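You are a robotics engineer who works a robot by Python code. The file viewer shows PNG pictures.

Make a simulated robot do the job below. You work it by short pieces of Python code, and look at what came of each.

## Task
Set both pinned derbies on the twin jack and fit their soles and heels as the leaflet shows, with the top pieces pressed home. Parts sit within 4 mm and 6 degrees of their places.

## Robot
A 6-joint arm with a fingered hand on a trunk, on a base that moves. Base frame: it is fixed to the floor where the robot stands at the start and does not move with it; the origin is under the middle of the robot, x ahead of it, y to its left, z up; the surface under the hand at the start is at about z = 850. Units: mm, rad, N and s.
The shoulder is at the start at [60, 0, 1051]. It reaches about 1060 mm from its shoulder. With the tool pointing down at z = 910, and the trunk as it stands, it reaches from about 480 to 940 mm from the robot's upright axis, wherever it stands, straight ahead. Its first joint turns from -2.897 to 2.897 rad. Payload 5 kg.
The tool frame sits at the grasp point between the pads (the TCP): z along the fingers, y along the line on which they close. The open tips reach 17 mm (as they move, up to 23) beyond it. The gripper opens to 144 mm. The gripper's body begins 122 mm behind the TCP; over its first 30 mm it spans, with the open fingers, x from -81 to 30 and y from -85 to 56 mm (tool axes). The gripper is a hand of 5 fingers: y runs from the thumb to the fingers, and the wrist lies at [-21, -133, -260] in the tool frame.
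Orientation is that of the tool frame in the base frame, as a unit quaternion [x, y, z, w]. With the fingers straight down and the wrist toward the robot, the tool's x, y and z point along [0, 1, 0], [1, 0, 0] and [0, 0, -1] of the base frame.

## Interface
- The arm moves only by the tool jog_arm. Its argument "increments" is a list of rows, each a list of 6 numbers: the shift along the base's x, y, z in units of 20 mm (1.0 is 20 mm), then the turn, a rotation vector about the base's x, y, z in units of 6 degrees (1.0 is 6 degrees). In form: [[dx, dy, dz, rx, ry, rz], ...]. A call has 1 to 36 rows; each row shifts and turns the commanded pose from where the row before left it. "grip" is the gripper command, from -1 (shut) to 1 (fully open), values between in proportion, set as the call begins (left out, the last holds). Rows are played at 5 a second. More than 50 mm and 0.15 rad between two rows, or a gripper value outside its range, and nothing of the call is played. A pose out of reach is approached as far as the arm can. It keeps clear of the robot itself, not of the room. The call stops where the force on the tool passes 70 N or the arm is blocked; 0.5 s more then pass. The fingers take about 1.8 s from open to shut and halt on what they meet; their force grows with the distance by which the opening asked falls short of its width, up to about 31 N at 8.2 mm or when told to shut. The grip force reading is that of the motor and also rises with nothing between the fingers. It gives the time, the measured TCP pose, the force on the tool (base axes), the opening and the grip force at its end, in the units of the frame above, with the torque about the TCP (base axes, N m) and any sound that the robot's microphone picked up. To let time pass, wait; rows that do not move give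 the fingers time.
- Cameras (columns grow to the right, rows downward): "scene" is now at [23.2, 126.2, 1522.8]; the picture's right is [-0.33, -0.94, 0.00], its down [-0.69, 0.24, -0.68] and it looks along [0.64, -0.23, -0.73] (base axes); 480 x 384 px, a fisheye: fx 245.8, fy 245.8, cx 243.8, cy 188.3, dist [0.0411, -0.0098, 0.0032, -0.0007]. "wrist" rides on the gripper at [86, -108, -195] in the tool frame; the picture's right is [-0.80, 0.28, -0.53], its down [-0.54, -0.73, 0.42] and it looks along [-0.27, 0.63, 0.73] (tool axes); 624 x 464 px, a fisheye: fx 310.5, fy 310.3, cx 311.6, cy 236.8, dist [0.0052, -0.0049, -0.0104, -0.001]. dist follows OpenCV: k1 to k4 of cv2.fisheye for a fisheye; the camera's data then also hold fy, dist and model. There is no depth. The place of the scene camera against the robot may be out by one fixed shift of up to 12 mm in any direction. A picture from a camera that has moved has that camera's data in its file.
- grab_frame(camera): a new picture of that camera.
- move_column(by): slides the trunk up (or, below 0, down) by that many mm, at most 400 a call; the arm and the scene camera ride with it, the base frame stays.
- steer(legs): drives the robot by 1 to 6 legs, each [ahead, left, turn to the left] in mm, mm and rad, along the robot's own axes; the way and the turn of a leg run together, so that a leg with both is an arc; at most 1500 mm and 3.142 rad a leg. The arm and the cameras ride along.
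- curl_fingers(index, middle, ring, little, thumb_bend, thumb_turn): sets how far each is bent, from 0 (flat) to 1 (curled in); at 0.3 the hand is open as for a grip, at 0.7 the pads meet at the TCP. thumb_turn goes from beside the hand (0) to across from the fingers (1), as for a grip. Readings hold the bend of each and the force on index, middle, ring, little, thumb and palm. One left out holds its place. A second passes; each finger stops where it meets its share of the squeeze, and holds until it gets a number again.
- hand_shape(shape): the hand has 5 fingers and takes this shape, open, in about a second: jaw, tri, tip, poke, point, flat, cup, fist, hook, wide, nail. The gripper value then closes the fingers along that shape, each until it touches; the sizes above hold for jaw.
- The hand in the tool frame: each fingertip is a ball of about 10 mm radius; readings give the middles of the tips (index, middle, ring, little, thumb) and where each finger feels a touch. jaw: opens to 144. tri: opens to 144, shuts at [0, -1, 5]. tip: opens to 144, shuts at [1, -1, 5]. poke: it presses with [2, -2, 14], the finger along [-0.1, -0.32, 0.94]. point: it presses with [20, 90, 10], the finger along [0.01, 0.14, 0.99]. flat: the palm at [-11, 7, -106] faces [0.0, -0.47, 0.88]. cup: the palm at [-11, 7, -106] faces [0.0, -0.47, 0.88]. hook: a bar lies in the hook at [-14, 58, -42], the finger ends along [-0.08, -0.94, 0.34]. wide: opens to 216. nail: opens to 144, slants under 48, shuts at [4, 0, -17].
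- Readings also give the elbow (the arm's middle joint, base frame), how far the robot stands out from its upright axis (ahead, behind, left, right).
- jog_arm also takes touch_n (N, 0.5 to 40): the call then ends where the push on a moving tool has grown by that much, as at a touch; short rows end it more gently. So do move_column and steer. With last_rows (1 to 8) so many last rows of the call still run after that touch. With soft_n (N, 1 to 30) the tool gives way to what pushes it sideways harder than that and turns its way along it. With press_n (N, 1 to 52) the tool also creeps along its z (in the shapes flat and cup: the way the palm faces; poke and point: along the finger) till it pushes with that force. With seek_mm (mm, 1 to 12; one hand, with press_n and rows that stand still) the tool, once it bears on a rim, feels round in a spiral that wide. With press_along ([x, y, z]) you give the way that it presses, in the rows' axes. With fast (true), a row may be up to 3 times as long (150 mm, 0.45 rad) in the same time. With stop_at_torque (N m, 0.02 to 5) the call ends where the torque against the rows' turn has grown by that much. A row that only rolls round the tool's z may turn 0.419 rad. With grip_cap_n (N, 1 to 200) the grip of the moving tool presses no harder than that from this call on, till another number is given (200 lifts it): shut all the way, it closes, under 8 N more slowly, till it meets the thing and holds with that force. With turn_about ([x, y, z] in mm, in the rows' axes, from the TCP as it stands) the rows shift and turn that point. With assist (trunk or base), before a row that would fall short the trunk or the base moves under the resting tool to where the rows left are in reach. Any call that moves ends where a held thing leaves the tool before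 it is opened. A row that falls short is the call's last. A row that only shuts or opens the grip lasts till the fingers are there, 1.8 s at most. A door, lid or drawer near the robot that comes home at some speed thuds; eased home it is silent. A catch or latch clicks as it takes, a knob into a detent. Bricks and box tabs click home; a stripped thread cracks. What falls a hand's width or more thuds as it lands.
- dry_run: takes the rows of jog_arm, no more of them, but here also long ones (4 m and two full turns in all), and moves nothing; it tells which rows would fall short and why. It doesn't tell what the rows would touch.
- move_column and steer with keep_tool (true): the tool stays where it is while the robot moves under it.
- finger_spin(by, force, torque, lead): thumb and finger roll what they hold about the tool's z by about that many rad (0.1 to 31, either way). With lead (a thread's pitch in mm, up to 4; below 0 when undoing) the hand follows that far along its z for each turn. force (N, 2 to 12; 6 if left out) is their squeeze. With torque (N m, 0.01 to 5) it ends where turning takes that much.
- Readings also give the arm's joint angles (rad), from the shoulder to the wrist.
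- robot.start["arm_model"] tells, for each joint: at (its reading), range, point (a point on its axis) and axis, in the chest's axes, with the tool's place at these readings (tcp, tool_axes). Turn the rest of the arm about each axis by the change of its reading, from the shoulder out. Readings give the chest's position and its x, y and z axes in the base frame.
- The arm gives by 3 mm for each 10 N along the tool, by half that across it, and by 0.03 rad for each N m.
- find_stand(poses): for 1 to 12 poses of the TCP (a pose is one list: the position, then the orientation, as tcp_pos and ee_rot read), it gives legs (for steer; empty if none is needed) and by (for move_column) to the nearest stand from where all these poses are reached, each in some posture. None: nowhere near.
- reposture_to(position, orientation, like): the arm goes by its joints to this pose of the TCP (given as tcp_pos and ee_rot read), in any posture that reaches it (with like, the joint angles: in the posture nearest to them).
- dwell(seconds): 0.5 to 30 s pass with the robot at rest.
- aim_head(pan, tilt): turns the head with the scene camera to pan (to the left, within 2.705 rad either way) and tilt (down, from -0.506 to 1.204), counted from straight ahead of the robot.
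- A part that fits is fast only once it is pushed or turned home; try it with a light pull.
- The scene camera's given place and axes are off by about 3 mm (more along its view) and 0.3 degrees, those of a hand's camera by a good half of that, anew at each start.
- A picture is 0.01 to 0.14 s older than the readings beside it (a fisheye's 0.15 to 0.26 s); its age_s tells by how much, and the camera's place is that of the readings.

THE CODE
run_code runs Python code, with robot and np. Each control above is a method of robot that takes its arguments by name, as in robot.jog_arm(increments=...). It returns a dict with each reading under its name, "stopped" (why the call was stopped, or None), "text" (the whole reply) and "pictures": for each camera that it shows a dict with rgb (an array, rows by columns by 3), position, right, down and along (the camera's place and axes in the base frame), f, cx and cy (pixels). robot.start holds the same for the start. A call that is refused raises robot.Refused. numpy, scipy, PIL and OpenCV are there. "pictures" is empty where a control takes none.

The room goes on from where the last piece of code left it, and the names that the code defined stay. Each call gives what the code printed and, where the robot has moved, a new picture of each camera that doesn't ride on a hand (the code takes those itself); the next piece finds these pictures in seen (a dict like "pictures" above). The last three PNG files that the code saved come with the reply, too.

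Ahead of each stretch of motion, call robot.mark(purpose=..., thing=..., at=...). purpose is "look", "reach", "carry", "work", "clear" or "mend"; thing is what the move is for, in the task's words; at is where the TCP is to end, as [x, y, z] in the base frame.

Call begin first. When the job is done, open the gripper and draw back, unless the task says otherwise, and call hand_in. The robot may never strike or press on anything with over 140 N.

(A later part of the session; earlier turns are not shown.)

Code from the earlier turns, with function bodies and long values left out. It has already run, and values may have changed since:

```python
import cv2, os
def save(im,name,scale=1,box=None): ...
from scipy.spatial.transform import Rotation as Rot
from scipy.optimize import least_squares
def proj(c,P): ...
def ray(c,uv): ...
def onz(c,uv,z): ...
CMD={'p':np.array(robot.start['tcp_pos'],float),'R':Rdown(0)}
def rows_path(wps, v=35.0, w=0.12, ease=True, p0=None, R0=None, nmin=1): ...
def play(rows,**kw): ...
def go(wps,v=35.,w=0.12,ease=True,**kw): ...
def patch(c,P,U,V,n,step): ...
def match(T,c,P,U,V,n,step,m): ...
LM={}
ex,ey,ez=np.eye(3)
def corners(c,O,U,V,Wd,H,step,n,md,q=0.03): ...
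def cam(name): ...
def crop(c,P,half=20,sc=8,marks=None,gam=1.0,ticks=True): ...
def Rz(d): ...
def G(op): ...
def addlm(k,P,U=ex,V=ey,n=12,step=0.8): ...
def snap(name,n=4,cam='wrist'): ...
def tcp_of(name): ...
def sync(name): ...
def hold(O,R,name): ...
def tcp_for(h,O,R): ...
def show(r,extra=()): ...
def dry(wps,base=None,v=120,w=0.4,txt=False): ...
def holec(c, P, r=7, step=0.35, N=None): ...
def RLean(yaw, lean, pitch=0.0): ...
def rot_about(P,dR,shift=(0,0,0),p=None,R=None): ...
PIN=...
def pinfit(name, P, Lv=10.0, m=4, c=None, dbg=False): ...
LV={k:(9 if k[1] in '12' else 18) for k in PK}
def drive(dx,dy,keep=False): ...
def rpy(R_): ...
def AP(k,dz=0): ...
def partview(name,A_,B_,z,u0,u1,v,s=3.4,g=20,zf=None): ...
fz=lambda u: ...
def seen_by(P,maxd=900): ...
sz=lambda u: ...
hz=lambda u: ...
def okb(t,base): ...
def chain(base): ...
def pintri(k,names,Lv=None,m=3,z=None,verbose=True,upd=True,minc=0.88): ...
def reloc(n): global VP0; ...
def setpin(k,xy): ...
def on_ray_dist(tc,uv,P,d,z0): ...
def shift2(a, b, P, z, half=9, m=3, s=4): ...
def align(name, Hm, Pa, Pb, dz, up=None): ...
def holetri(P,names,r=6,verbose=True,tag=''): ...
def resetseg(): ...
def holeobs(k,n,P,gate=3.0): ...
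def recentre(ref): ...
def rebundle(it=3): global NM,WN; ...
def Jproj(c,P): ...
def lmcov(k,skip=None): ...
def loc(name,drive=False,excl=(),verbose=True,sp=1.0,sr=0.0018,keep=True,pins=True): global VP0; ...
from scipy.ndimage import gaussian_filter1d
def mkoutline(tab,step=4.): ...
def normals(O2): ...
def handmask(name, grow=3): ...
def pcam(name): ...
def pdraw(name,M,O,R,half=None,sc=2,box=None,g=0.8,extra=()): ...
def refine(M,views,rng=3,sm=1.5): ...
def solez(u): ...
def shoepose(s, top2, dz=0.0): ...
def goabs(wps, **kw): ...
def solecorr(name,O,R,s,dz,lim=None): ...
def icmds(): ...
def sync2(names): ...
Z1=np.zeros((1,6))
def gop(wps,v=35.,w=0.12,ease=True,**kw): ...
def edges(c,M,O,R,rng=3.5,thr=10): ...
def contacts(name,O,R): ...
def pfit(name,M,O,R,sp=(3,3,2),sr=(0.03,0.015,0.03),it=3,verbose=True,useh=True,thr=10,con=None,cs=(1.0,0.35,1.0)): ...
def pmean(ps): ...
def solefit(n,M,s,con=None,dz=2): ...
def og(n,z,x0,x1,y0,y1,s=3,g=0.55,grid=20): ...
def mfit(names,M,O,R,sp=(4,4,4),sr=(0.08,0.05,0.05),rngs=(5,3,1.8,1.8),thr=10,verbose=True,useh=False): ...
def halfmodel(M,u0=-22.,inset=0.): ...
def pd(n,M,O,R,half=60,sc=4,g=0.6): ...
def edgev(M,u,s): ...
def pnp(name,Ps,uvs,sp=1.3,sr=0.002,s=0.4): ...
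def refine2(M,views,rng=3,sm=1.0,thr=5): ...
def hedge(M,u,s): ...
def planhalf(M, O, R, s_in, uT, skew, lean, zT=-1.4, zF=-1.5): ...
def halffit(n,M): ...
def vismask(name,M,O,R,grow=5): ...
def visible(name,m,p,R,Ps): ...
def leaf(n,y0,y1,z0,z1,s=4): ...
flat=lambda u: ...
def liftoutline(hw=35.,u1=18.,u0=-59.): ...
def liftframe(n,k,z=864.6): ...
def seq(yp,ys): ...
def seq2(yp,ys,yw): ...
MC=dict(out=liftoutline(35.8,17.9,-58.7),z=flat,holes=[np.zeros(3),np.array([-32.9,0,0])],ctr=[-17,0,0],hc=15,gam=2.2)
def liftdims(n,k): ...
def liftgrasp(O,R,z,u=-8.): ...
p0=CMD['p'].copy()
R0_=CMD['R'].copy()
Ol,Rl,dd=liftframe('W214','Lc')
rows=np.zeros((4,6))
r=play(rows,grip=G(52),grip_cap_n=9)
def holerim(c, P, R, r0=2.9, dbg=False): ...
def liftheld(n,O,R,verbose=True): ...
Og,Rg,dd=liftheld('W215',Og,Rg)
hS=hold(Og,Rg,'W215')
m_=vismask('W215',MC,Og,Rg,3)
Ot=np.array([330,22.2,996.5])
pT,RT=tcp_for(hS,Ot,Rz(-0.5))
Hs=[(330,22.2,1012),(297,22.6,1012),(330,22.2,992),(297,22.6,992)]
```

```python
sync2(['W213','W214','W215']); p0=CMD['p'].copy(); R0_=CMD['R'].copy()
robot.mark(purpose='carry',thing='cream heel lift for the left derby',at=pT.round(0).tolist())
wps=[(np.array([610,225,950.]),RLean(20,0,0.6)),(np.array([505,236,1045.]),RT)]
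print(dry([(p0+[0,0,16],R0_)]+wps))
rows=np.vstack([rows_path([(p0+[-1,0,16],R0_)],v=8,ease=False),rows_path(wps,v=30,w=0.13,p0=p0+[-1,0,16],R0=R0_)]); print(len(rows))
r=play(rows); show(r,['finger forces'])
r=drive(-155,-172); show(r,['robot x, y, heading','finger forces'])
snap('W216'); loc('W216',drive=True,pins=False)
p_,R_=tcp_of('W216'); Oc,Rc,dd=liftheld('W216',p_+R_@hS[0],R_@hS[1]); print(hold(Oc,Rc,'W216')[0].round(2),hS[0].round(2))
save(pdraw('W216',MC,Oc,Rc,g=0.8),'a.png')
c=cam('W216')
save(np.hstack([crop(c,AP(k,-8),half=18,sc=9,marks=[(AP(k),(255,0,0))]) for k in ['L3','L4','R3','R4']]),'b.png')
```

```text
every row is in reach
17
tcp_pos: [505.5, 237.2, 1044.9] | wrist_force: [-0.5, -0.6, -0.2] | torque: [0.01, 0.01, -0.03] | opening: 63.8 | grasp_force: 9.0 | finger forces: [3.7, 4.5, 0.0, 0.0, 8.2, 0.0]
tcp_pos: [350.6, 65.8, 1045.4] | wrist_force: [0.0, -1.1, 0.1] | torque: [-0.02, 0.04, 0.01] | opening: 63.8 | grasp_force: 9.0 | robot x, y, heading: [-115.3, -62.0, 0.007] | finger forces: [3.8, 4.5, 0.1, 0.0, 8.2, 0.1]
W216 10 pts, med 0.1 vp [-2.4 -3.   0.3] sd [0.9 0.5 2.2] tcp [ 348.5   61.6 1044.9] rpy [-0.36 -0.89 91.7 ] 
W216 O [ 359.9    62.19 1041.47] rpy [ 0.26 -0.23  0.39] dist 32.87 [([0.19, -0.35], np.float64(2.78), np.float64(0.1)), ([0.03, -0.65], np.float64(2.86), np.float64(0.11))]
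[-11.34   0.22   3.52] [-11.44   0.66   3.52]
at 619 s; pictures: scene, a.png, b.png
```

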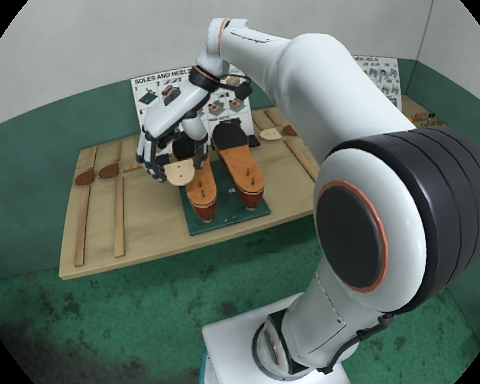

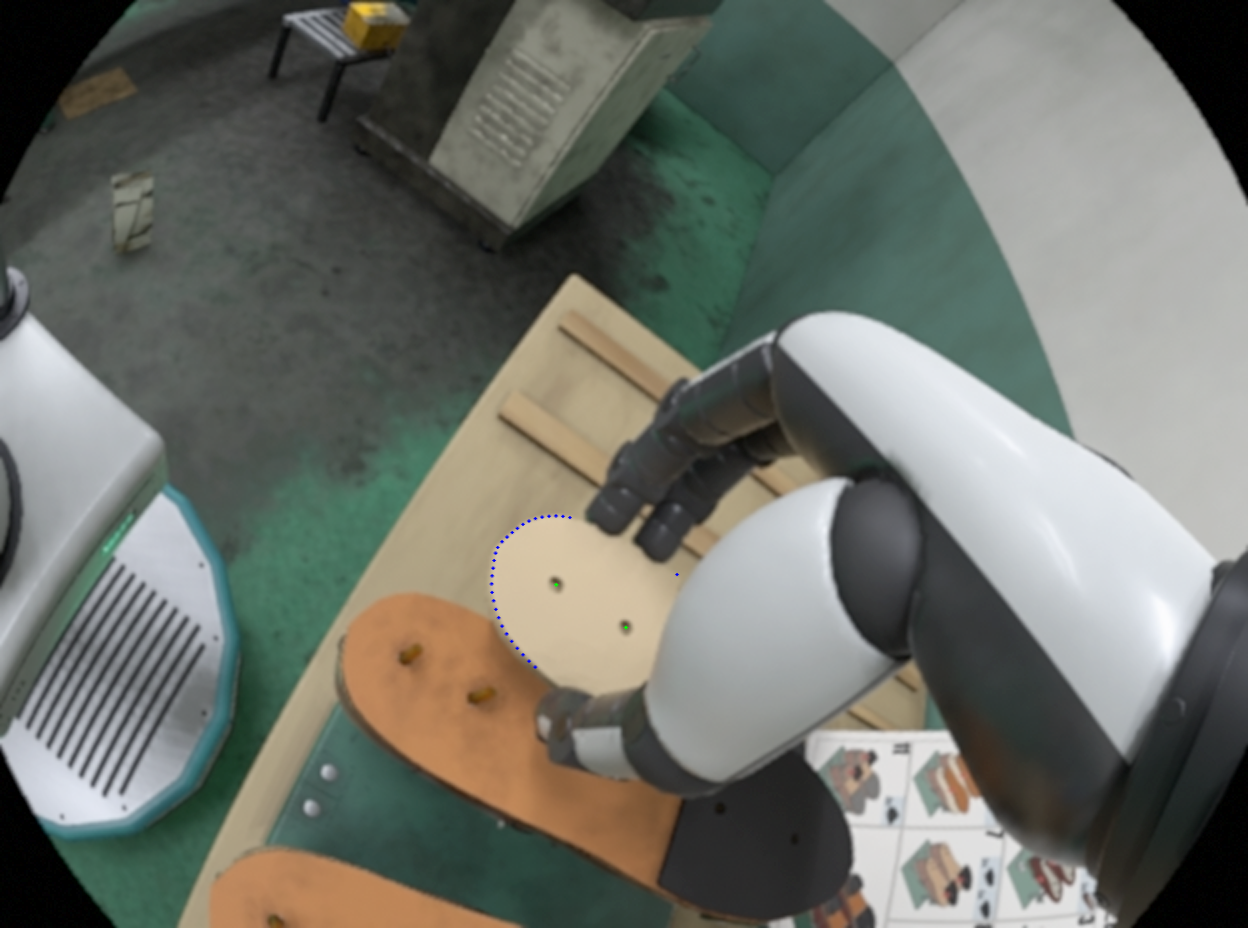

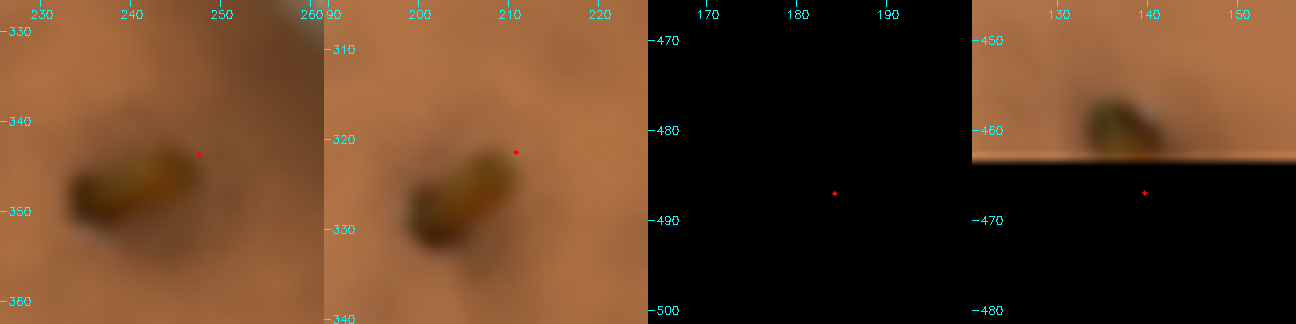

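```python
REF=['W160','W162','W165','W166','W170','W171','W173','W174','W175','W181','W184','W185']
def harvest(ref,views,z,x0,x1,y0,y1,step,n,md,pre,q=0.04,sz=3.,nmax=25,m=5):
    c=cam(ref); out=[]
    for P in corners(c,np.array([x0,y0,z],float),ex,ey,x1-x0,y1-y0,step,nmax*3,md,q):
        T_,ok_=patch(c,P,ex,ey,n,step)
        if not ok_ or T_.std()<0.01 or np.hypot(*(proj(c,P)-[312,237]))>300: continue
        obs={ref:proj(c,P)}
        for v in views:
            if v==ref: continue
            o=match(T_,cam(v),P,ex,ey,n,step,m)
            if o and o[1]>0.9: obs[v]=o[0]
        if len(obs)<4: continue
        cs={v:cam(v) for v in obs}
        f=lambda x: np.r_[np.concatenate([proj(cs[v],x)-u for v,u in obs.items()])/0.3,(x[2]-z)/sz]
        s=least_squares(f,P,loss='soft_l1'); e=np.array([np.linalg.norm(proj(cs[v],s.x)-u) for v,u in obs.items()])
        if np.median(e)>0.35 or abs(s.x[2]-z)>3*sz: continue
        k=f'{pre}{len(out)}'; addlm(k,s.x,n=n,step=step); LM[k]['obs']={v:u for (v,u),ee in zip(obs.items(),e) if ee<0.7}; out.append(k)
        if len(out)>=nmax: break
    print(pre,[(k,LM[k]['P'].round(0).tolist(),len(LM[k]['obs'])) for k in out]); return out
# pictures taken after the left soles had gone from their rests
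late=['W170','W171','W172','W173','W174','W175','W181','W182','W183','W184','W185']
nb=harvest('W170',late,855,235,620,150,500,1.3,9,22,'nb',nmax=12,q=0.02)
nf=harvest('W170',REF,0,-1500,600,700,2600,9.,9,150,'nf',sz=15.,nmax=16,q=0.02)
nj=harvest('W171',REF+['W172'],861,260,420,-70,-10,0.8,9,12,'nj',nmax=6,q=0.02)
loc('W216',drive=True,pins=False); print([k for k,l in LM.items() if 'W216' in l['obs']])
c=cam('W216'); im=cv2.resize(c['rgb'],None,fx=2,fy=2).copy()
for k,l in LM.items():
    if 'W216' in l['obs']: cv2.circle(im,tuple((l['obs']['W216']*2).astype(int).tolist()),5,(255,0,0),1)
save(im,'a.png')
```

```text
nb [('nb0', [269.0, 480.0, 852.0], 10), ('nb1', [286.0, 400.0, 853.0], 11)]
nf [('nf0', [-730.0, 699.0, 22.0], 11)]
nj [('nj0', [303.0, -24.0, 862.0], 4)]
W216 14 pts, med 0.14 vp [-2.  -2.6 -0. ] sd [0.3 0.3 0.4] tcp [ 348.9   61.9 1044.6] rpy [-0.38 -0.9  91.65] 
['lf0', 'lf19', 'lf21', 'lf24', 'lf37', 'lf43', 'lf46', 'lf55', 'h4', 'h5', 'nb0', 'nb1', 'nf0', 'nj0']
at 619 s; pictures: a.png
```

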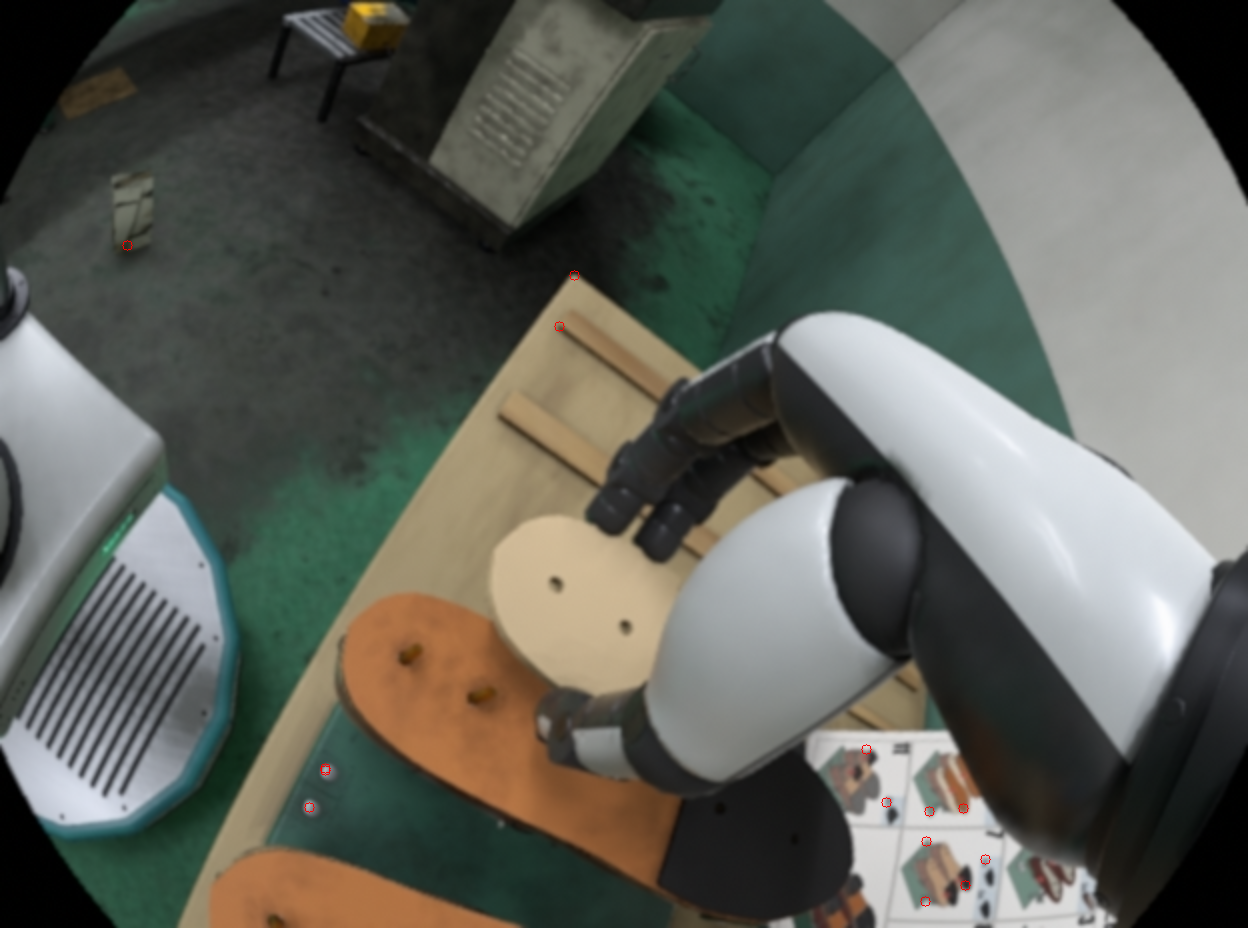

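```python
del LM['nj0']
nc=harvest('W216',late,855,262,330,245,320,0.9,10,14,'nc',nmax=3,q=0.05)
for k in ('L3','L4'): LV[k]=14; pintri(k,['W210','W216'],m=4,minc=0.8)
for k in ('R3','R4'): LV[k]=14; pintri(k,['W184','W185','W198','W199','W200','W201'],m=3,minc=0.8)
c=cam('W216')
for k in ('L3','L4'):
    o=pinfit('W216',PIN[k],14,m=3); print(k,onz(c,o[0],PIN[k][2]).round(2),round(o[1],2))
save(np.hstack([crop(cam(n),AP(k,-10),half=18,sc=9,marks=[([AP(k),AP(k,-23)],(255,0,0),'l'),(AP(k),(0,255,0))],gam=0.7) for n in ('W216','W210') for k in ['L3','L4']]),'b.png')
```

```text
nc [('nc0', [286.0, 269.0, 853.0], 11)]
L3 [ 330.7   24.3 1009.2] -> [ 330.9   23.1 1009.5] sd [0.3 0.3 0.5] W210[-0.4, 0.4] W216[-0.1, 0.2]
L4 [ 297.6   24.6 1010. ] -> [ 297.8   22.9 1009.9] sd [0.3 0.3 0.5] W210[0.3, 0.0] W216[-0.0, 0.1]
R3 [ 330.6  -97.4 1010.7] -> [ 330.7  -97.2 1010.8] sd [0.2 0.2 0.4] W184[0.6, -0.9] W185[0.1, -0.8] W198[-0.6, 0.2] W199[-0.9, -0.2] W200[-0.4, -0.0] W201[-0.2, -0.0]
R4 [ 297.7  -97.2 1010.3] -> [ 297.8  -97.1 1009.7] sd [0.2 0.2 0.4] W184[0.0, -0.1] W185[0.2, 0.1] W198[-0.1, 0.2] W199[0.4, -0.2] W200[0.7, -0.1] W201[1.6, -0.4]
L3 [ 330.89   23.24 1009.51] 0.99
L4 [ 297.79   22.96 1009.93] 0.99
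at 619 s; pictures: b.png
```

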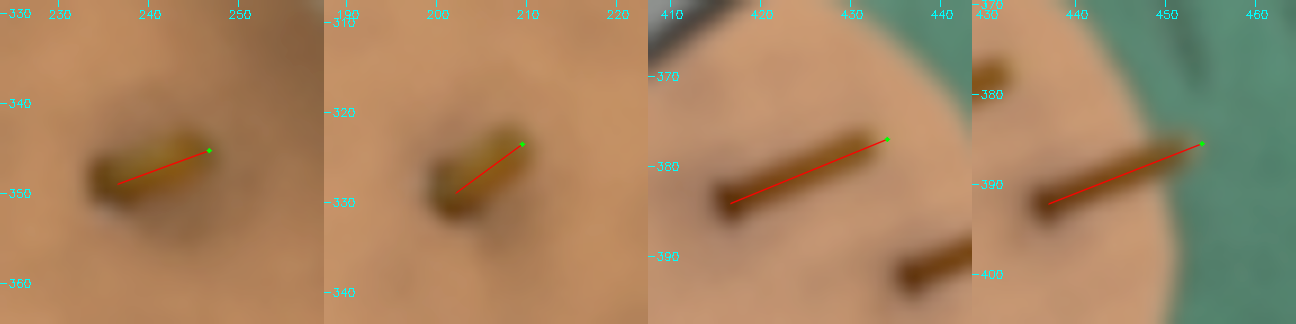

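```python
def heelpose(s,top):
    P3,P4=PIN[s+'3'],PIN[s+'4']; d=P3-P4; R_=Rz(np.degrees(np.arctan2(d[1],d[0]))); m=(P3+P4)/2
    return np.r_[m[:2],top]+R_[:,0]*16.5,R_
def liftcheck(n,s,M=None,pins=True,draw=True):
    loc(n,pins=pins,excl=(s+'3',s+'4'))
    p_,R_=tcp_of(n); O0,R00=p_+R_@hS[0],R_@hS[1]
    try: O,R,dd=liftheld(n,O0,R00)
    except Exception as e: print('no holes',e); O,R=O0,R00
    Ot,Rt=heelpose(s,O[2]); yaw=np.degrees(np.arctan2(Rt[1,0],Rt[0,0])-np.arctan2(R[1,0],R[0,0]))
    mid=O-R[:,0]*16.5; sh=(Ot-Rt[:,0]*16.5)-mid; sh[2]=0
    print('in hand moved',((O-O0)@R00).round(2),'| shift',sh[:2].round(2),'turn',round(yaw,2),'top',O[2].round(1))
    if draw:
        c=cam(n); save(pdraw(n,M or MC,O,R,g=0.8),'a.png'); save(np.hstack([crop(c,O+R@q,half=12,sc=14,gam=0.8) for q in ([0,0,0],[-33,0,0])]),'b.png')
    return rot_about(mid,Rz(yaw),sh,p_,R_),O,R
p_,R_=tcp_of('W216'); Oc,Rc,dd=liftheld('W216',p_+R_@hS[0],R_@hS[1]); hS=hold(Oc,Rc,'W216'); sync('W216')
pH,RH=tcp_for(hS,*heelpose('L',1023.5)); print(pH.round(1),rpy(RH))
r=gop([(pH+[2,3,12],RH),(pH,RH)],v=14); show(r)
snap('W217'); tg,Oc,Rc=liftcheck('W217','L')
```

```text
W216 O [ 360.29   62.53 1041.17] rpy [ 0.27 -0.25  0.34] dist 32.87 [([0.19, -0.35], np.float64(2.78), np.float64(0.1)), ([0.03, -0.65], np.float64(2.86), np.float64(0.11))]
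[ 319.5   22.5 1027. ] [-0.12 -0.64 91.65]
tcp_pos: [319.9, 24.1, 1027.8] | wrist_force: [-0.1, 0.0, 1.1] | torque: [-0.02, -0.04, -0.01] | opening: 64.2 | grasp_force: 9.3
W217 12 pts, med 0.29 vp [0.4 0.2 0.4] sd [0.2 0.2 0.3] tcp [ 320.9   24.  1027.2] rpy [ 0.14 -0.61 91.64] pR4[0.1, -1.3]
W217 O [ 332.12   24.61 1023.62] rpy [-0.03  0.26  0.51] dist 32.71 [([0.23, -0.03], np.float64(2.78), np.float64(0.05)), ([0.15, 0.0], np.float64(2.84), np.float64(0.07))]
in hand moved [-0.14  0.    0.  ] | shift [-1.29 -1.46] turn -0.17 top 1023.6
at 621 s; pictures: scene, a.png, b.png
```

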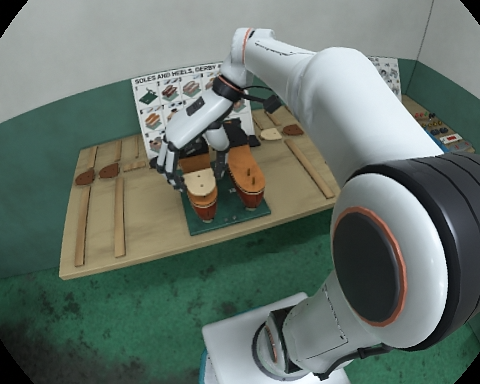

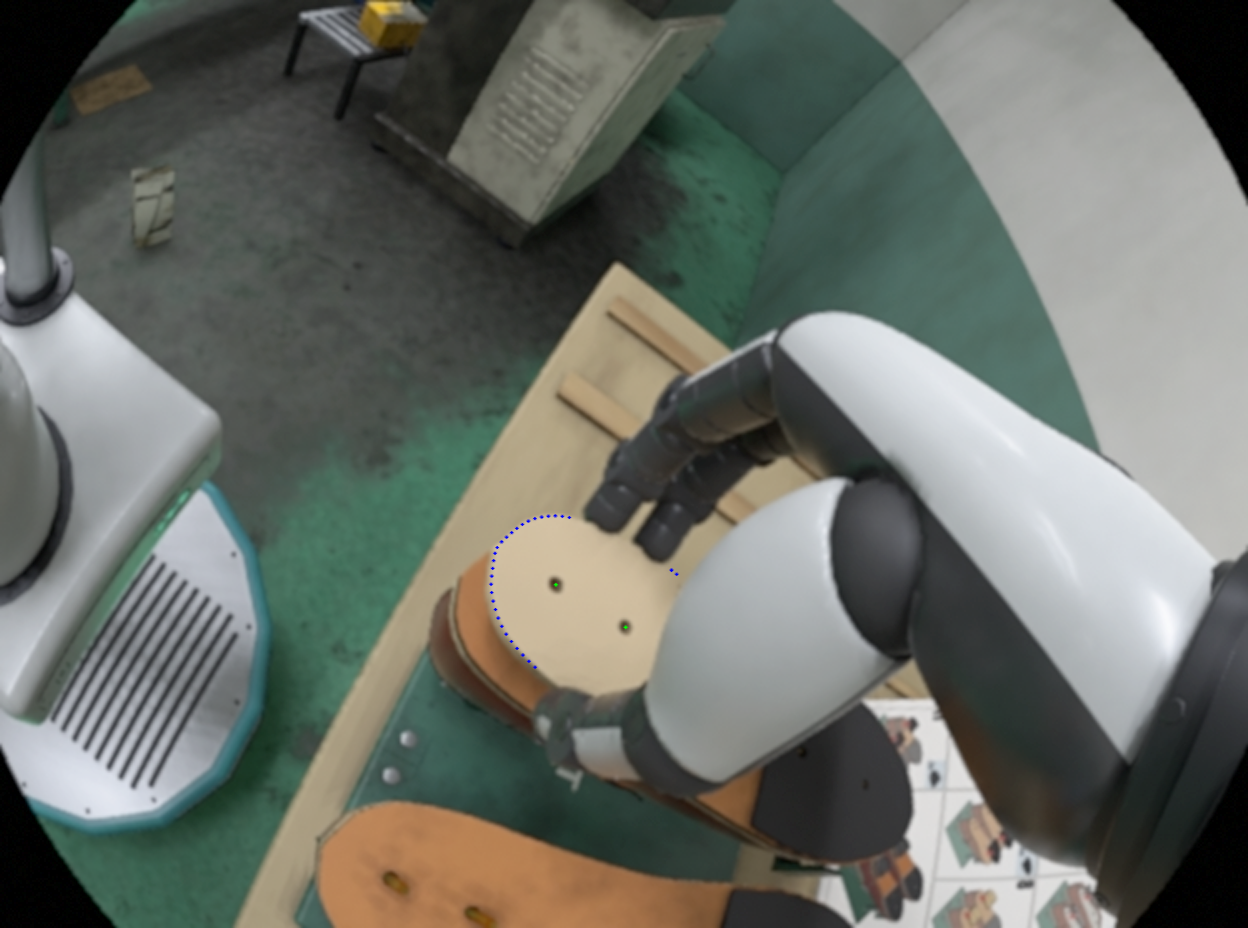

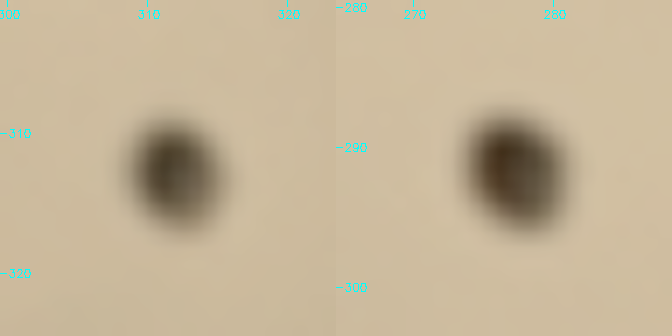

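```python
sync('W217'); pA,RA=tg
rows=np.vstack([rows_path([(pA+[0,0,-1.5],RA)],v=3),Z1,rows_path([(pA+[0,0,-14],RA)],v=2.5,ease=False,p0=pA+[0,0,-1.5],R0=RA)])
r=play(rows,touch_n=3); show(r,['finger forces','touch'])
snap('W218'); tg,Oc,Rc=liftcheck('W218','L')
```

```text
tcp_pos: [319.4, 25.7, 1014.8] | wrist_force: [1.0, -0.5, 0.1] | torque: [0.01, -0.01, -0.02] | opening: 64.1 | grasp_force: 8.9 | finger forces: [2.7, 5.4, 0.0, 0.0, 8.7, 0.0] | touch: [[11.7, 34.1, 5.8], [-12.3, 34.4, 5.2], None, None, [-1.3, -35.3, 3.5]]
W218 10 pts, med 0.38 vp [-0.6 -0.4 -1.5] sd [0.2 0.2 0.3] tcp [ 319.    23.8 1013.8] rpy [ 0.17 -0.5  91.65] pR4[-0.0, -1.5]
W218 O [ 330.4    24.36 1010.23] rpy [-0.14  0.29  0.69] dist 32.83 [([0.16, 0.07], np.float64(2.72), np.float64(0.12)), ([0.08, 0.08], np.float64(2.82), np.float64(0.07))]
in hand moved [ 0.04 -0.04 -0.  ] | shift [ 0.43 -1.16] turn -0.35 top 1010.2
at 622 s; pictures: scene, a.png, b.png
```

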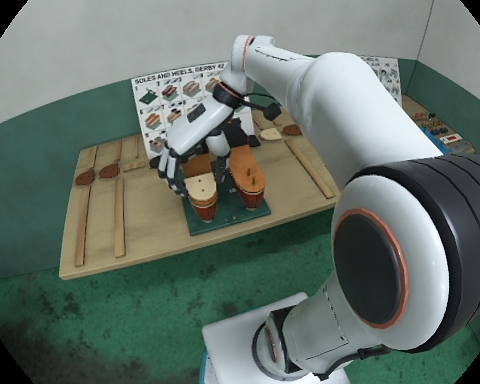

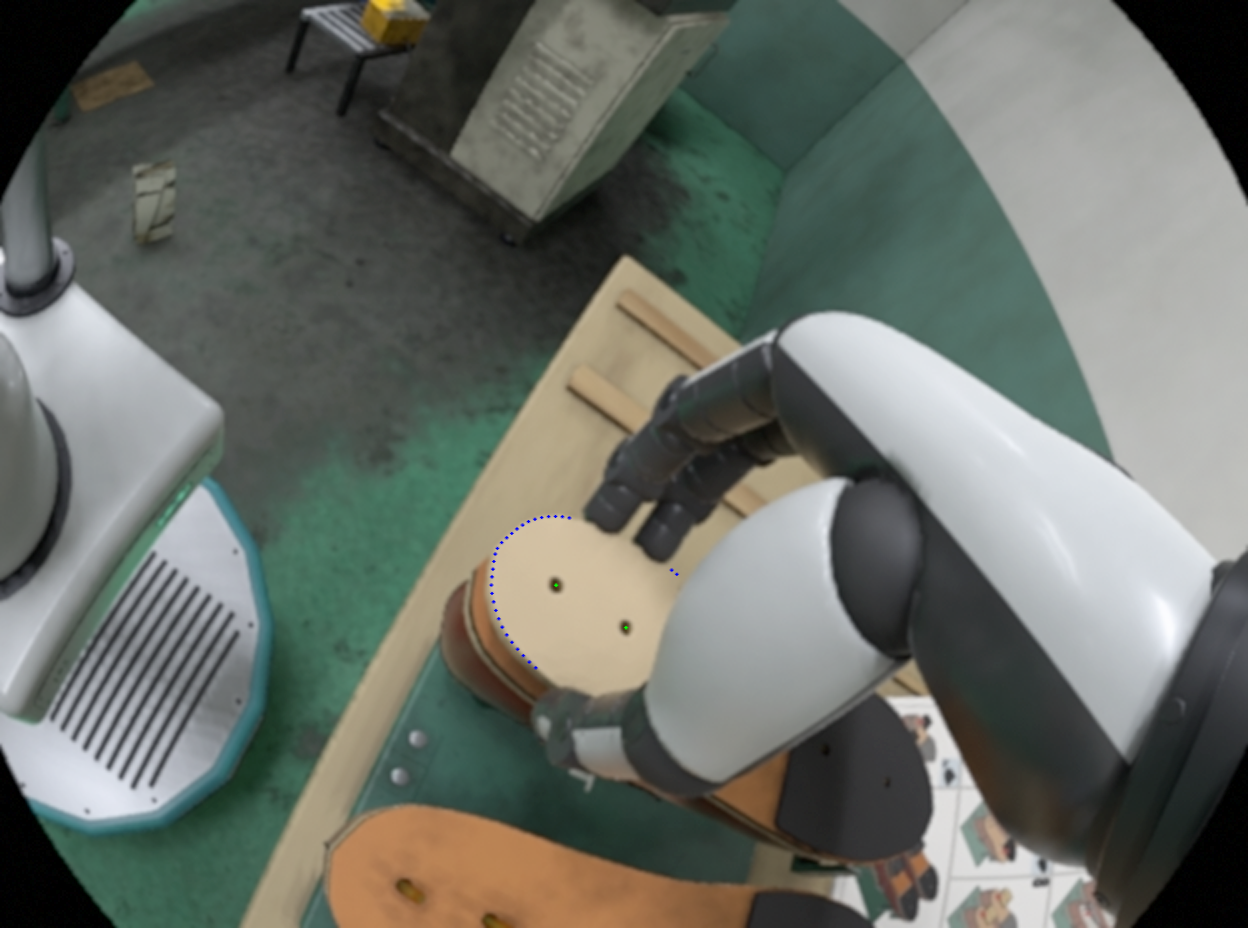

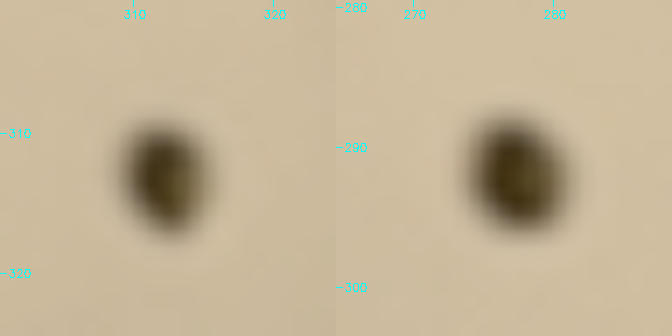

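```python
sync('W218'); pA,RA=tg
r=go([(pA+[0,0,-3],RA),(pA+[0,0,-17],RA)],v=2.5,ease=False,touch_n=4); show(r,['finger forces','touch'])
snap('W219'); loc('W219',excl=('L3','L4'))
p_,R_=tcp_of('W219'); Oc,Rc=p_+R_@hS[0],R_@hS[1]; print(Oc.round(1))
save(pdraw('W219',MC,Oc,Rc,g=0.8),'a.png')
save(crop(cam('W219'),[275,310],half=70,sc=6,gam=0.8),'b.png')
```

```text
stopped: stopped in row 7: the force on the tool changed by as much as was asked; the commanded pose now lies on the row's line, as far along as the tool got | tcp_pos: [319.5, 23.3, 999.4] | wrist_force: [0.0, -0.1, 1.5] | torque: [0.04, -0.02, 0.0] | opening: 64.7 | grasp_force: 8.3 | finger forces: [3.3, 5.6, 0.1, 0.0, 8.9, 0.0] | touch: [[11.1, 34.4, 5.7], [-11.5, 34.4, 4.9], None, None, [0.2, -34.6, 4.1]]
W219 9 pts, med 0.44 vp [-0.   0.3 -1. ] sd [0.2 0.2 0.3] tcp [319.4  22.3 998. ] rpy [ 0.17 -0.57 91.14] pR4[-0.0, -1.7]
[330.7  22.8 994.5]
at 625 s; pictures: scene, a.png, b.png
```

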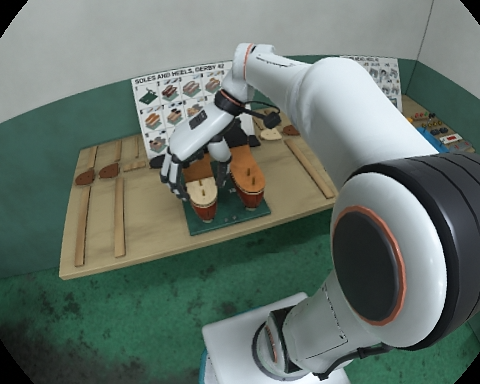

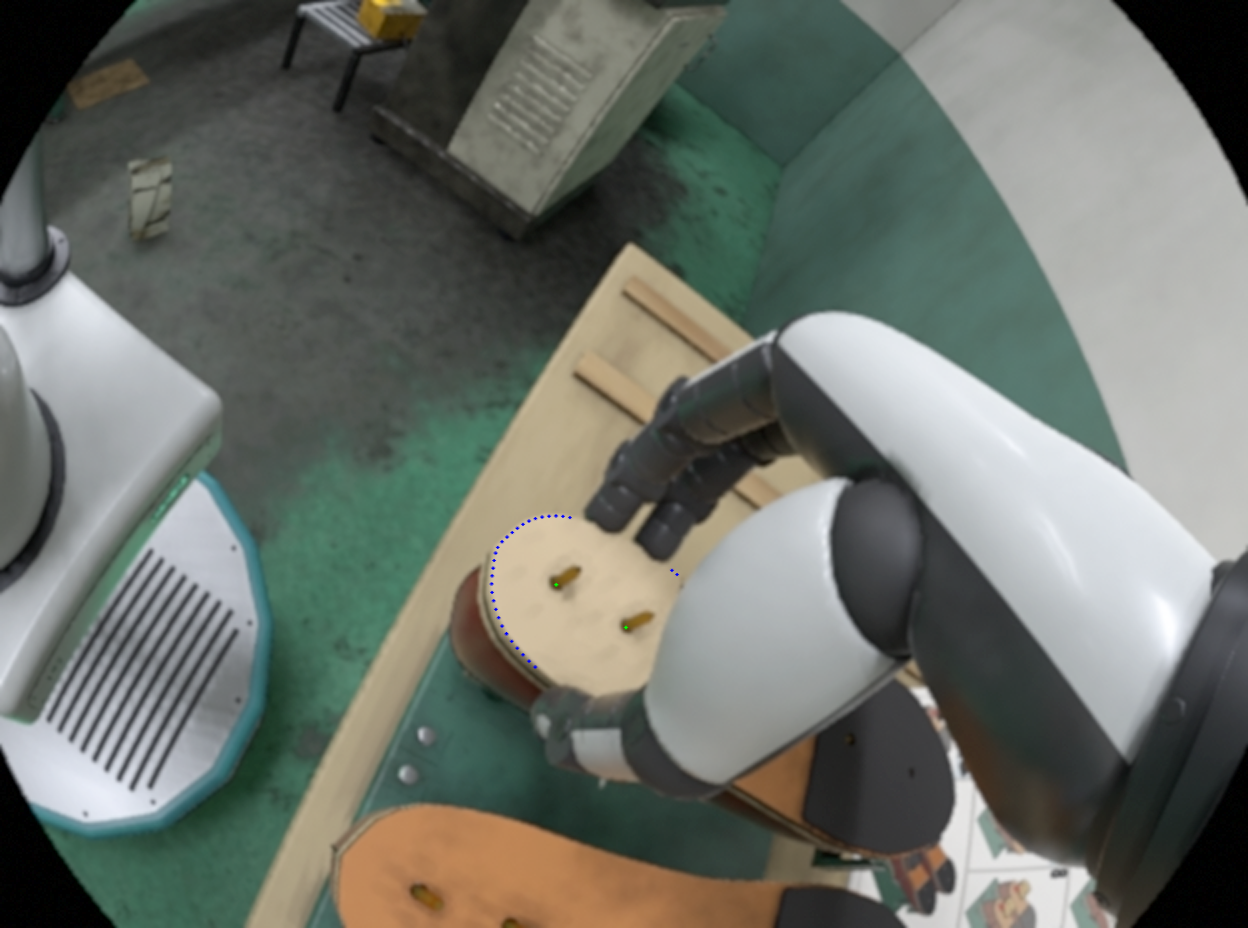

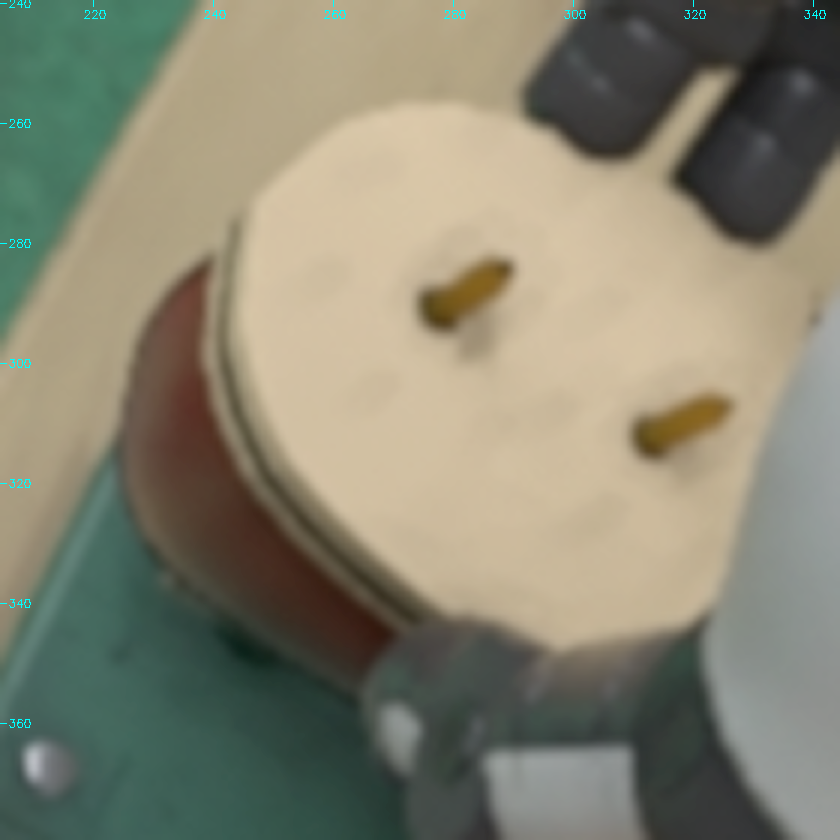

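```python
def release_rise(thing,op=79,top=1040.):
    p0=CMD['p'].copy(); R0_=CMD['R'].copy()
    robot.mark(purpose='clear',thing=thing,at=[round(p0[0]),round(p0[1]),round(top)])
    r=play(np.zeros((2,6)),grip=G(op),grip_cap_n=200); show(r,['finger forces'])
    return np.r_[p0[:2],top],R0_
sync('W219')
pU,RU=release_rise('cream heel lift on the left derby')
pP=np.array([641,-317,912.]); R0d=RLean(1,0,0.6)
wps=[(pU,RU),(np.array([400,-100,1062.]),RLean(62,0)),(np.array([540,-270,1020.]),RLean(15,0)),(np.array([625,-312,950.]),R0d),(pP,R0d)]
print(dry(wps))
r=go([wps[0]],v=16,ease=False); show(r)
snap('W220'); loc('W220',excl=('L3','L4'))
for k in ('L3','L4'):
    o=pinfit('W220',PIN[k],12,m=3); print(k,None if o is None else (onz(cam('W220'),o[0],PIN[k][2]).round(1),round(o[1],2)))
save(pdraw('W220',MC,*heelpose('L',994.7),g=0.8),'b.png')
robot.mark(purpose='reach',thing='cream heel lift for the right derby',at=[643,-318,868])
r=gop(wps[1:],v=38,w=0.13); show(r,['fingertips'])
snap('W221'); loc('W221',pins=False)
Ol,Rl,dd=liftheld('W221',np.array([643.1,-322.7,864.6]),Rz(-88))
for k in ('Rc','Rb','Rbb'):
    try: liftdims('W221',k)
    except Exception as e: print(k,'not seen')
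save(pdraw('W221',MC,Ol,Rl,g=0.8),'a.png')
```

```text
tcp_pos: [319.6, 22.9, 999.1] | wrist_force: [0.1, 0.3, -0.1] | torque: [-0.04, 0.0, -0.04] | opening: 77.9 | grasp_force: 0.1 | finger forces: [0.1, 0.0, 0.0, 0.1, 0.0, 0.0]
every row is in reach
tcp_pos: [320.1, 22.4, 1041.5] | wrist_force: [-0.2, -0.3, -0.8] | torque: [0.0, -0.02, -0.01] | opening: 77.9 | grasp_force: 0.0
W220 13 pts, med 0.21 vp [-0.   0.7 -2.2] sd [0.2 0.2 0.3] tcp [ 320.2   22.4 1039. ] rpy [ 5.000e-02 -5.400e-01  9.116e+01] pR4[-0.3, -1.4]
L3 (array([ 330.7,   23. , 1009.5]), np.float64(0.99))
L4 (array([ 297.7,   22.6, 1009.9]), np.float64(0.99))
tcp_pos: [640.4, -315.7, 915.3] | wrist_force: [0.2, -0.1, 0.7] | torque: [0.03, -0.05, 0.02] | opening: 78.0 | grasp_force: 0.1 | fingertips: [[13.1, 49.0, 5.9], [-12.0, 49.3, 5.0], [-36.8, -10.0, -77.7], [-52.1, -11.8, -87.8], [-0.1, -50.9, 4.6]]
W221 22 pts, med 0.14 vp [ 0.5 -0.7 -1.9] sd [0.1 0.1 0.1] tcp [ 641.2 -316.8  912.9] rpy [-0.16 -0.51  0.91] Rc3[1.2, -2.4] Rc4[0.8, -0.3]
W221 O [ 640.61 -322.38  864.6 ] rpy [  0.     0.   -91.83] dist 33.12 [([-0.01, 0.19], np.float64(2.83), np.float64(0.09)), ([0.19, 0.55], np.float64(2.82), np.float64(0.06))]
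Rc W221 holes 33.3 {'end': -0.2, 'breast': -0.1, '+v': 1.0, '-v': 1.9, '+q': 1.8, '-q': 2.1} cam [ -87. -109.  241.]
Rb W221 holes 47.9 {'end': nan, 'breast': nan, '+v': nan, '-v': nan, '+q': nan, '-q': nan} cam [-186. -112.  241.]
Rbb W221 holes 33.2 {'end': nan, 'breast': -0.3, '+v': 0.5, '-v': 1.1, '+q': nan, '-q': nan} cam [-288. -112.  241.]
at 632 s; pictures: scene, b.png, a.png
```

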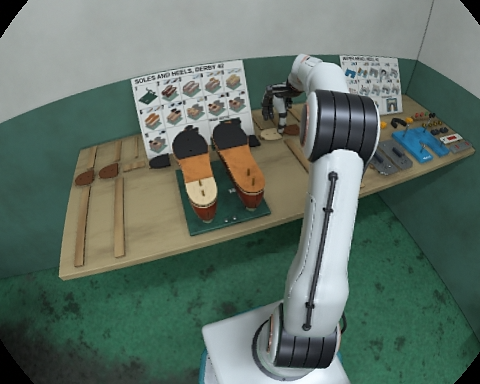

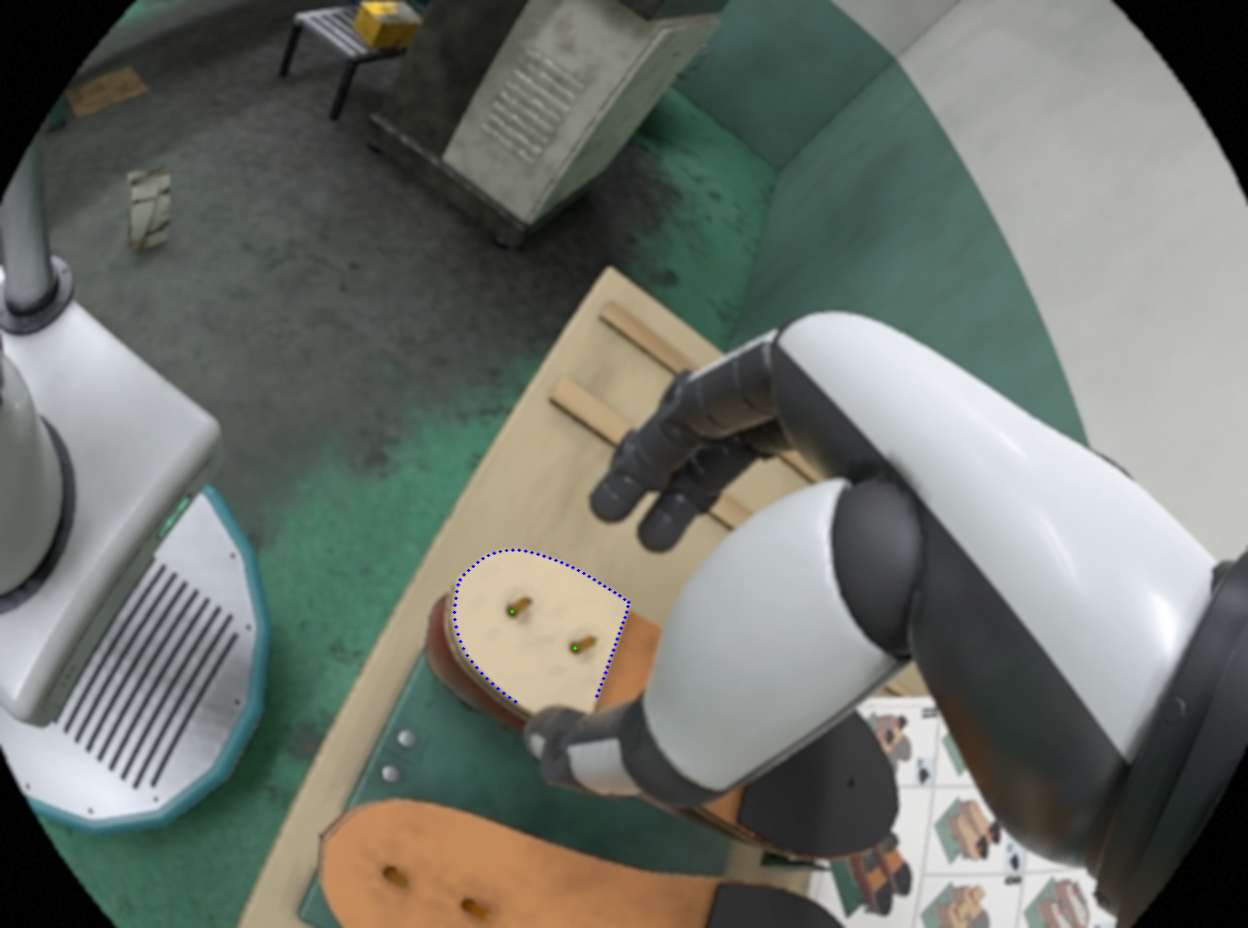

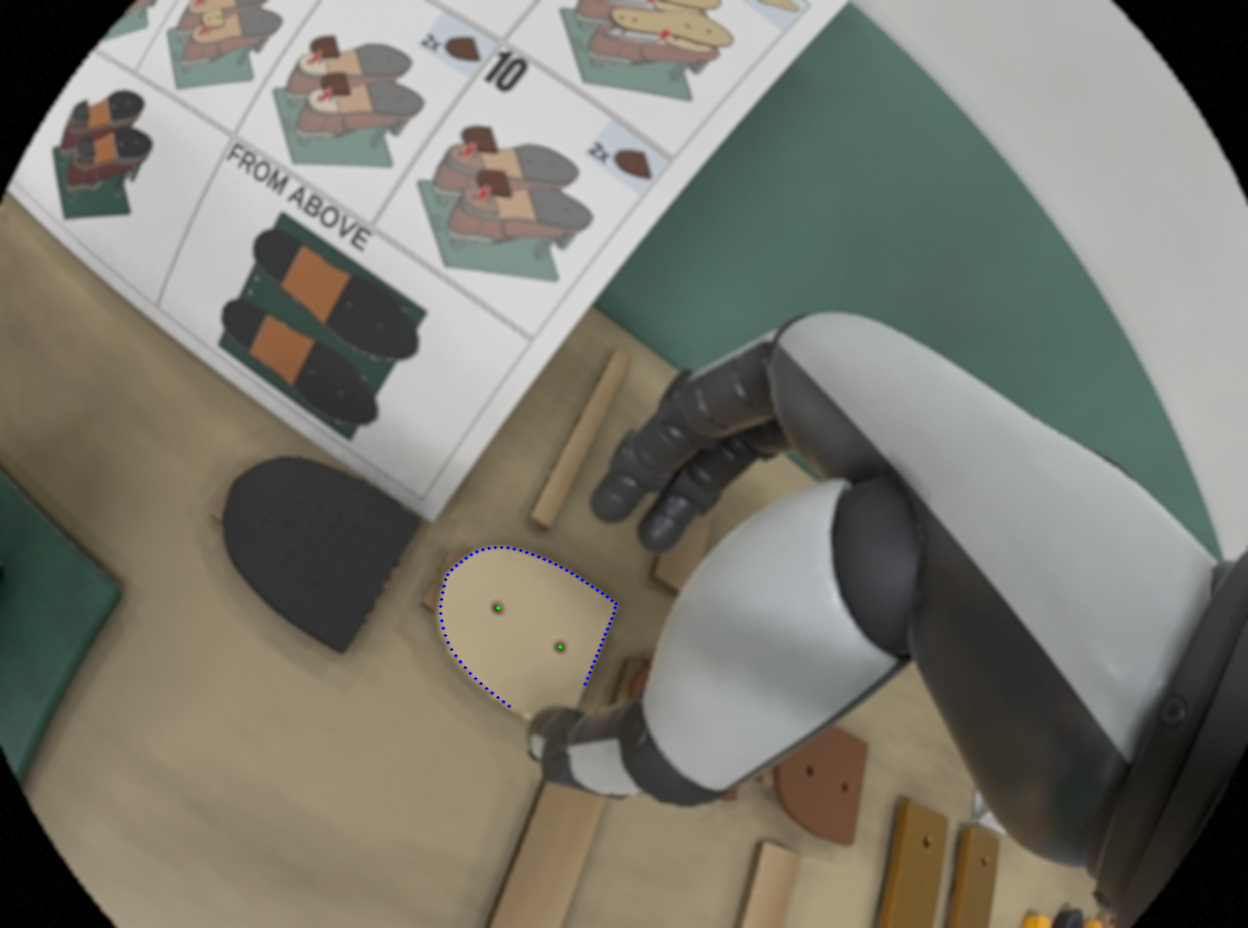

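```python
for k in ('Rc3','Rc4','h18','h19'): LM[k]['gone']=True
loc('W221',pins=False)
Ol,Rl,dd=liftheld('W221',Ol,Rl)
c=cam('W221'); print([onz(c,u_,856.5).round(1) for u_ in ((265.5,259.5),(274.5,263.5))])
pG,RG=liftgrasp(Ol,Rl,868.6,-5.5); sync('W221')
r=go([(pG+[0,0,22],RG),(pG+[0,0,9],RG)],v=16); show(r)
r=gop([(pG,RG)],v=3,touch_n=2.5); show(r,['touch'])
snap('W222'); loc('W222',pins=False)
Ol,Rl,dd=liftheld('W222',Ol,Rl); print(contacts('W222',Ol,Rl).round(1))
```

```text
W221 20 pts, med 0.11 vp [ 0.4 -0.7 -1.9] sd [0.1 0.1 0.1] tcp [ 641.1 -316.7  913. ] rpy [-0.15 -0.49  0.89] 
W221 O [ 640.46 -322.34  864.6 ] rpy [  0.     0.   -91.85] dist 33.12 [([-0.02, 0.19], np.float64(2.83), np.float64(0.09)), ([0.15, 0.56], np.float64(2.82), np.float64(0.06))]
[array([ 694.4, -287.5,  856.5]), array([ 696.2, -297.3,  856.5])]
tcp_pos: [641.3, -317.4, 878.0] | wrist_force: [0.9, 0.2, -0.5] | torque: [-0.01, 0.01, 0.0] | opening: 78.0 | grasp_force: 0.1
tcp_pos: [640.3, -316.0, 868.0] | wrist_force: [0.1, 0.5, 0.0] | torque: [-0.01, 0.02, -0.01] | opening: 78.0 | grasp_force: 0.1
W222 11 pts, med 0.18 vp [-0.2  0.7  0.9] sd [0.1 0.1 0.1] tcp [ 640.4 -316.6  868.8] rpy [-0.08 -0.63 -2.86] 
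W222 O [ 640.52 -322.38  864.6 ] rpy [  0.     0.   -91.98] dist 32.98 [([-0.14, 0.06], np.float64(2.86), np.float64(0.1)), ([0.14, 0.45], np.float64(2.91), np.float64(0.08))]
[[-18.1  49.   -1.2]
 [  7.   48.9  -0.3]
 [ -6.4 -51.1  -1. ]]
at 634 s; pictures: scene
```

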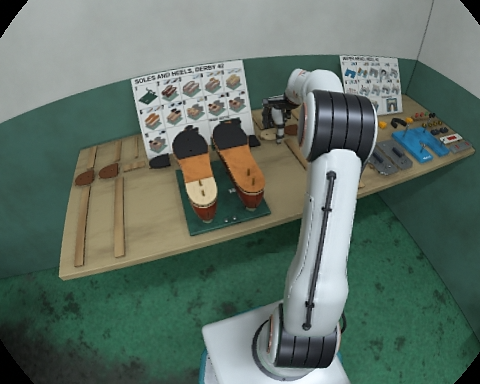

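```python
rows=np.zeros((4,6)); rows[0,2]=-0.5/20
r=play(rows,grip=G(52),grip_cap_n=9); show(r,['finger forces','touch'])
snap('W223'); loc('W223',pins=False)
Og,Rg,dd=liftheld('W223',Ol,Rl); hS=hold(Og,Rg,'W223'); print(contacts('W223',Og,Rg).round(1))
pT,RT=tcp_for(hS,*heelpose('R',994.7)); print(pT.round(1),rpy(RT))
m_=vismask('W223',MC,Og,Rg,3); Hs=[(330.7,-97.2,1012),(297.8,-97.2,1012),(330.7,-97.2,998),(297.8,-97.2,998)]
for x in (360,370,380,390): print(x,[(y,''.join('01'[int(v)] for v in visible('W223',m_,np.array([x,y,1042]),RT,Hs))) for y in range(-140,-80,10)])
```

```text
tcp_pos: [640.4, -316.0, 867.5] | wrist_force: [0.6, -0.3, 1.4] | torque: [0.03, 0.0, 0.04] | opening: 65.0 | grasp_force: 8.8 | finger forces: [4.6, 4.5, 0.0, 0.1, 9.0, 0.2] | touch: [[11.5, 33.8, 5.8], [-12.8, 34.6, 5.2], None, None, [-0.1, -36.1, 4.6]]
W223 11 pts, med 0.2 vp [-0.1  0.6  0.2] sd [0.1 0.1 0.1] tcp [ 640.7 -316.7  867.6] rpy [-0.07 -0.6  -2.87] 
W223 O [ 640.6  -322.76  864.6 ] rpy [  0.     0.   -92.16] dist 33.0 [([-0.14, 0.03], np.float64(2.83), np.float64(0.11)), ([-0.01, 0.18], np.float64(2.9), np.float64(0.09))]
[[-18.6  43.   -2.9]
 [  6.5  43.   -1.6]
 [ -6.3 -44.   -2.2]]
[324.7 -97.3 997.7] [-7.000e-02 -6.000e-01  8.913e+01]
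360 [(-140, '0101'), (-130, '0101'), (-120, '0101'), (-110, '0101'), (-100, '0101'), (-90, '0101')]
370 [(-140, '1101'), (-130, '0101'), (-120, '0101'), (-110, '0101'), (-100, '0101'), (-90, '0111')]
380 [(-140, '1111'), (-130, '1111'), (-120, '1111'), (-110, '0111'), (-100, '1111'), (-90, '1111')]
390 [(-140, '1111'), (-130, '1111'), (-120, '1111'), (-110, '1111'), (-100, '1111'), (-90, '1111')]
at 636 s; pictures: scene
```

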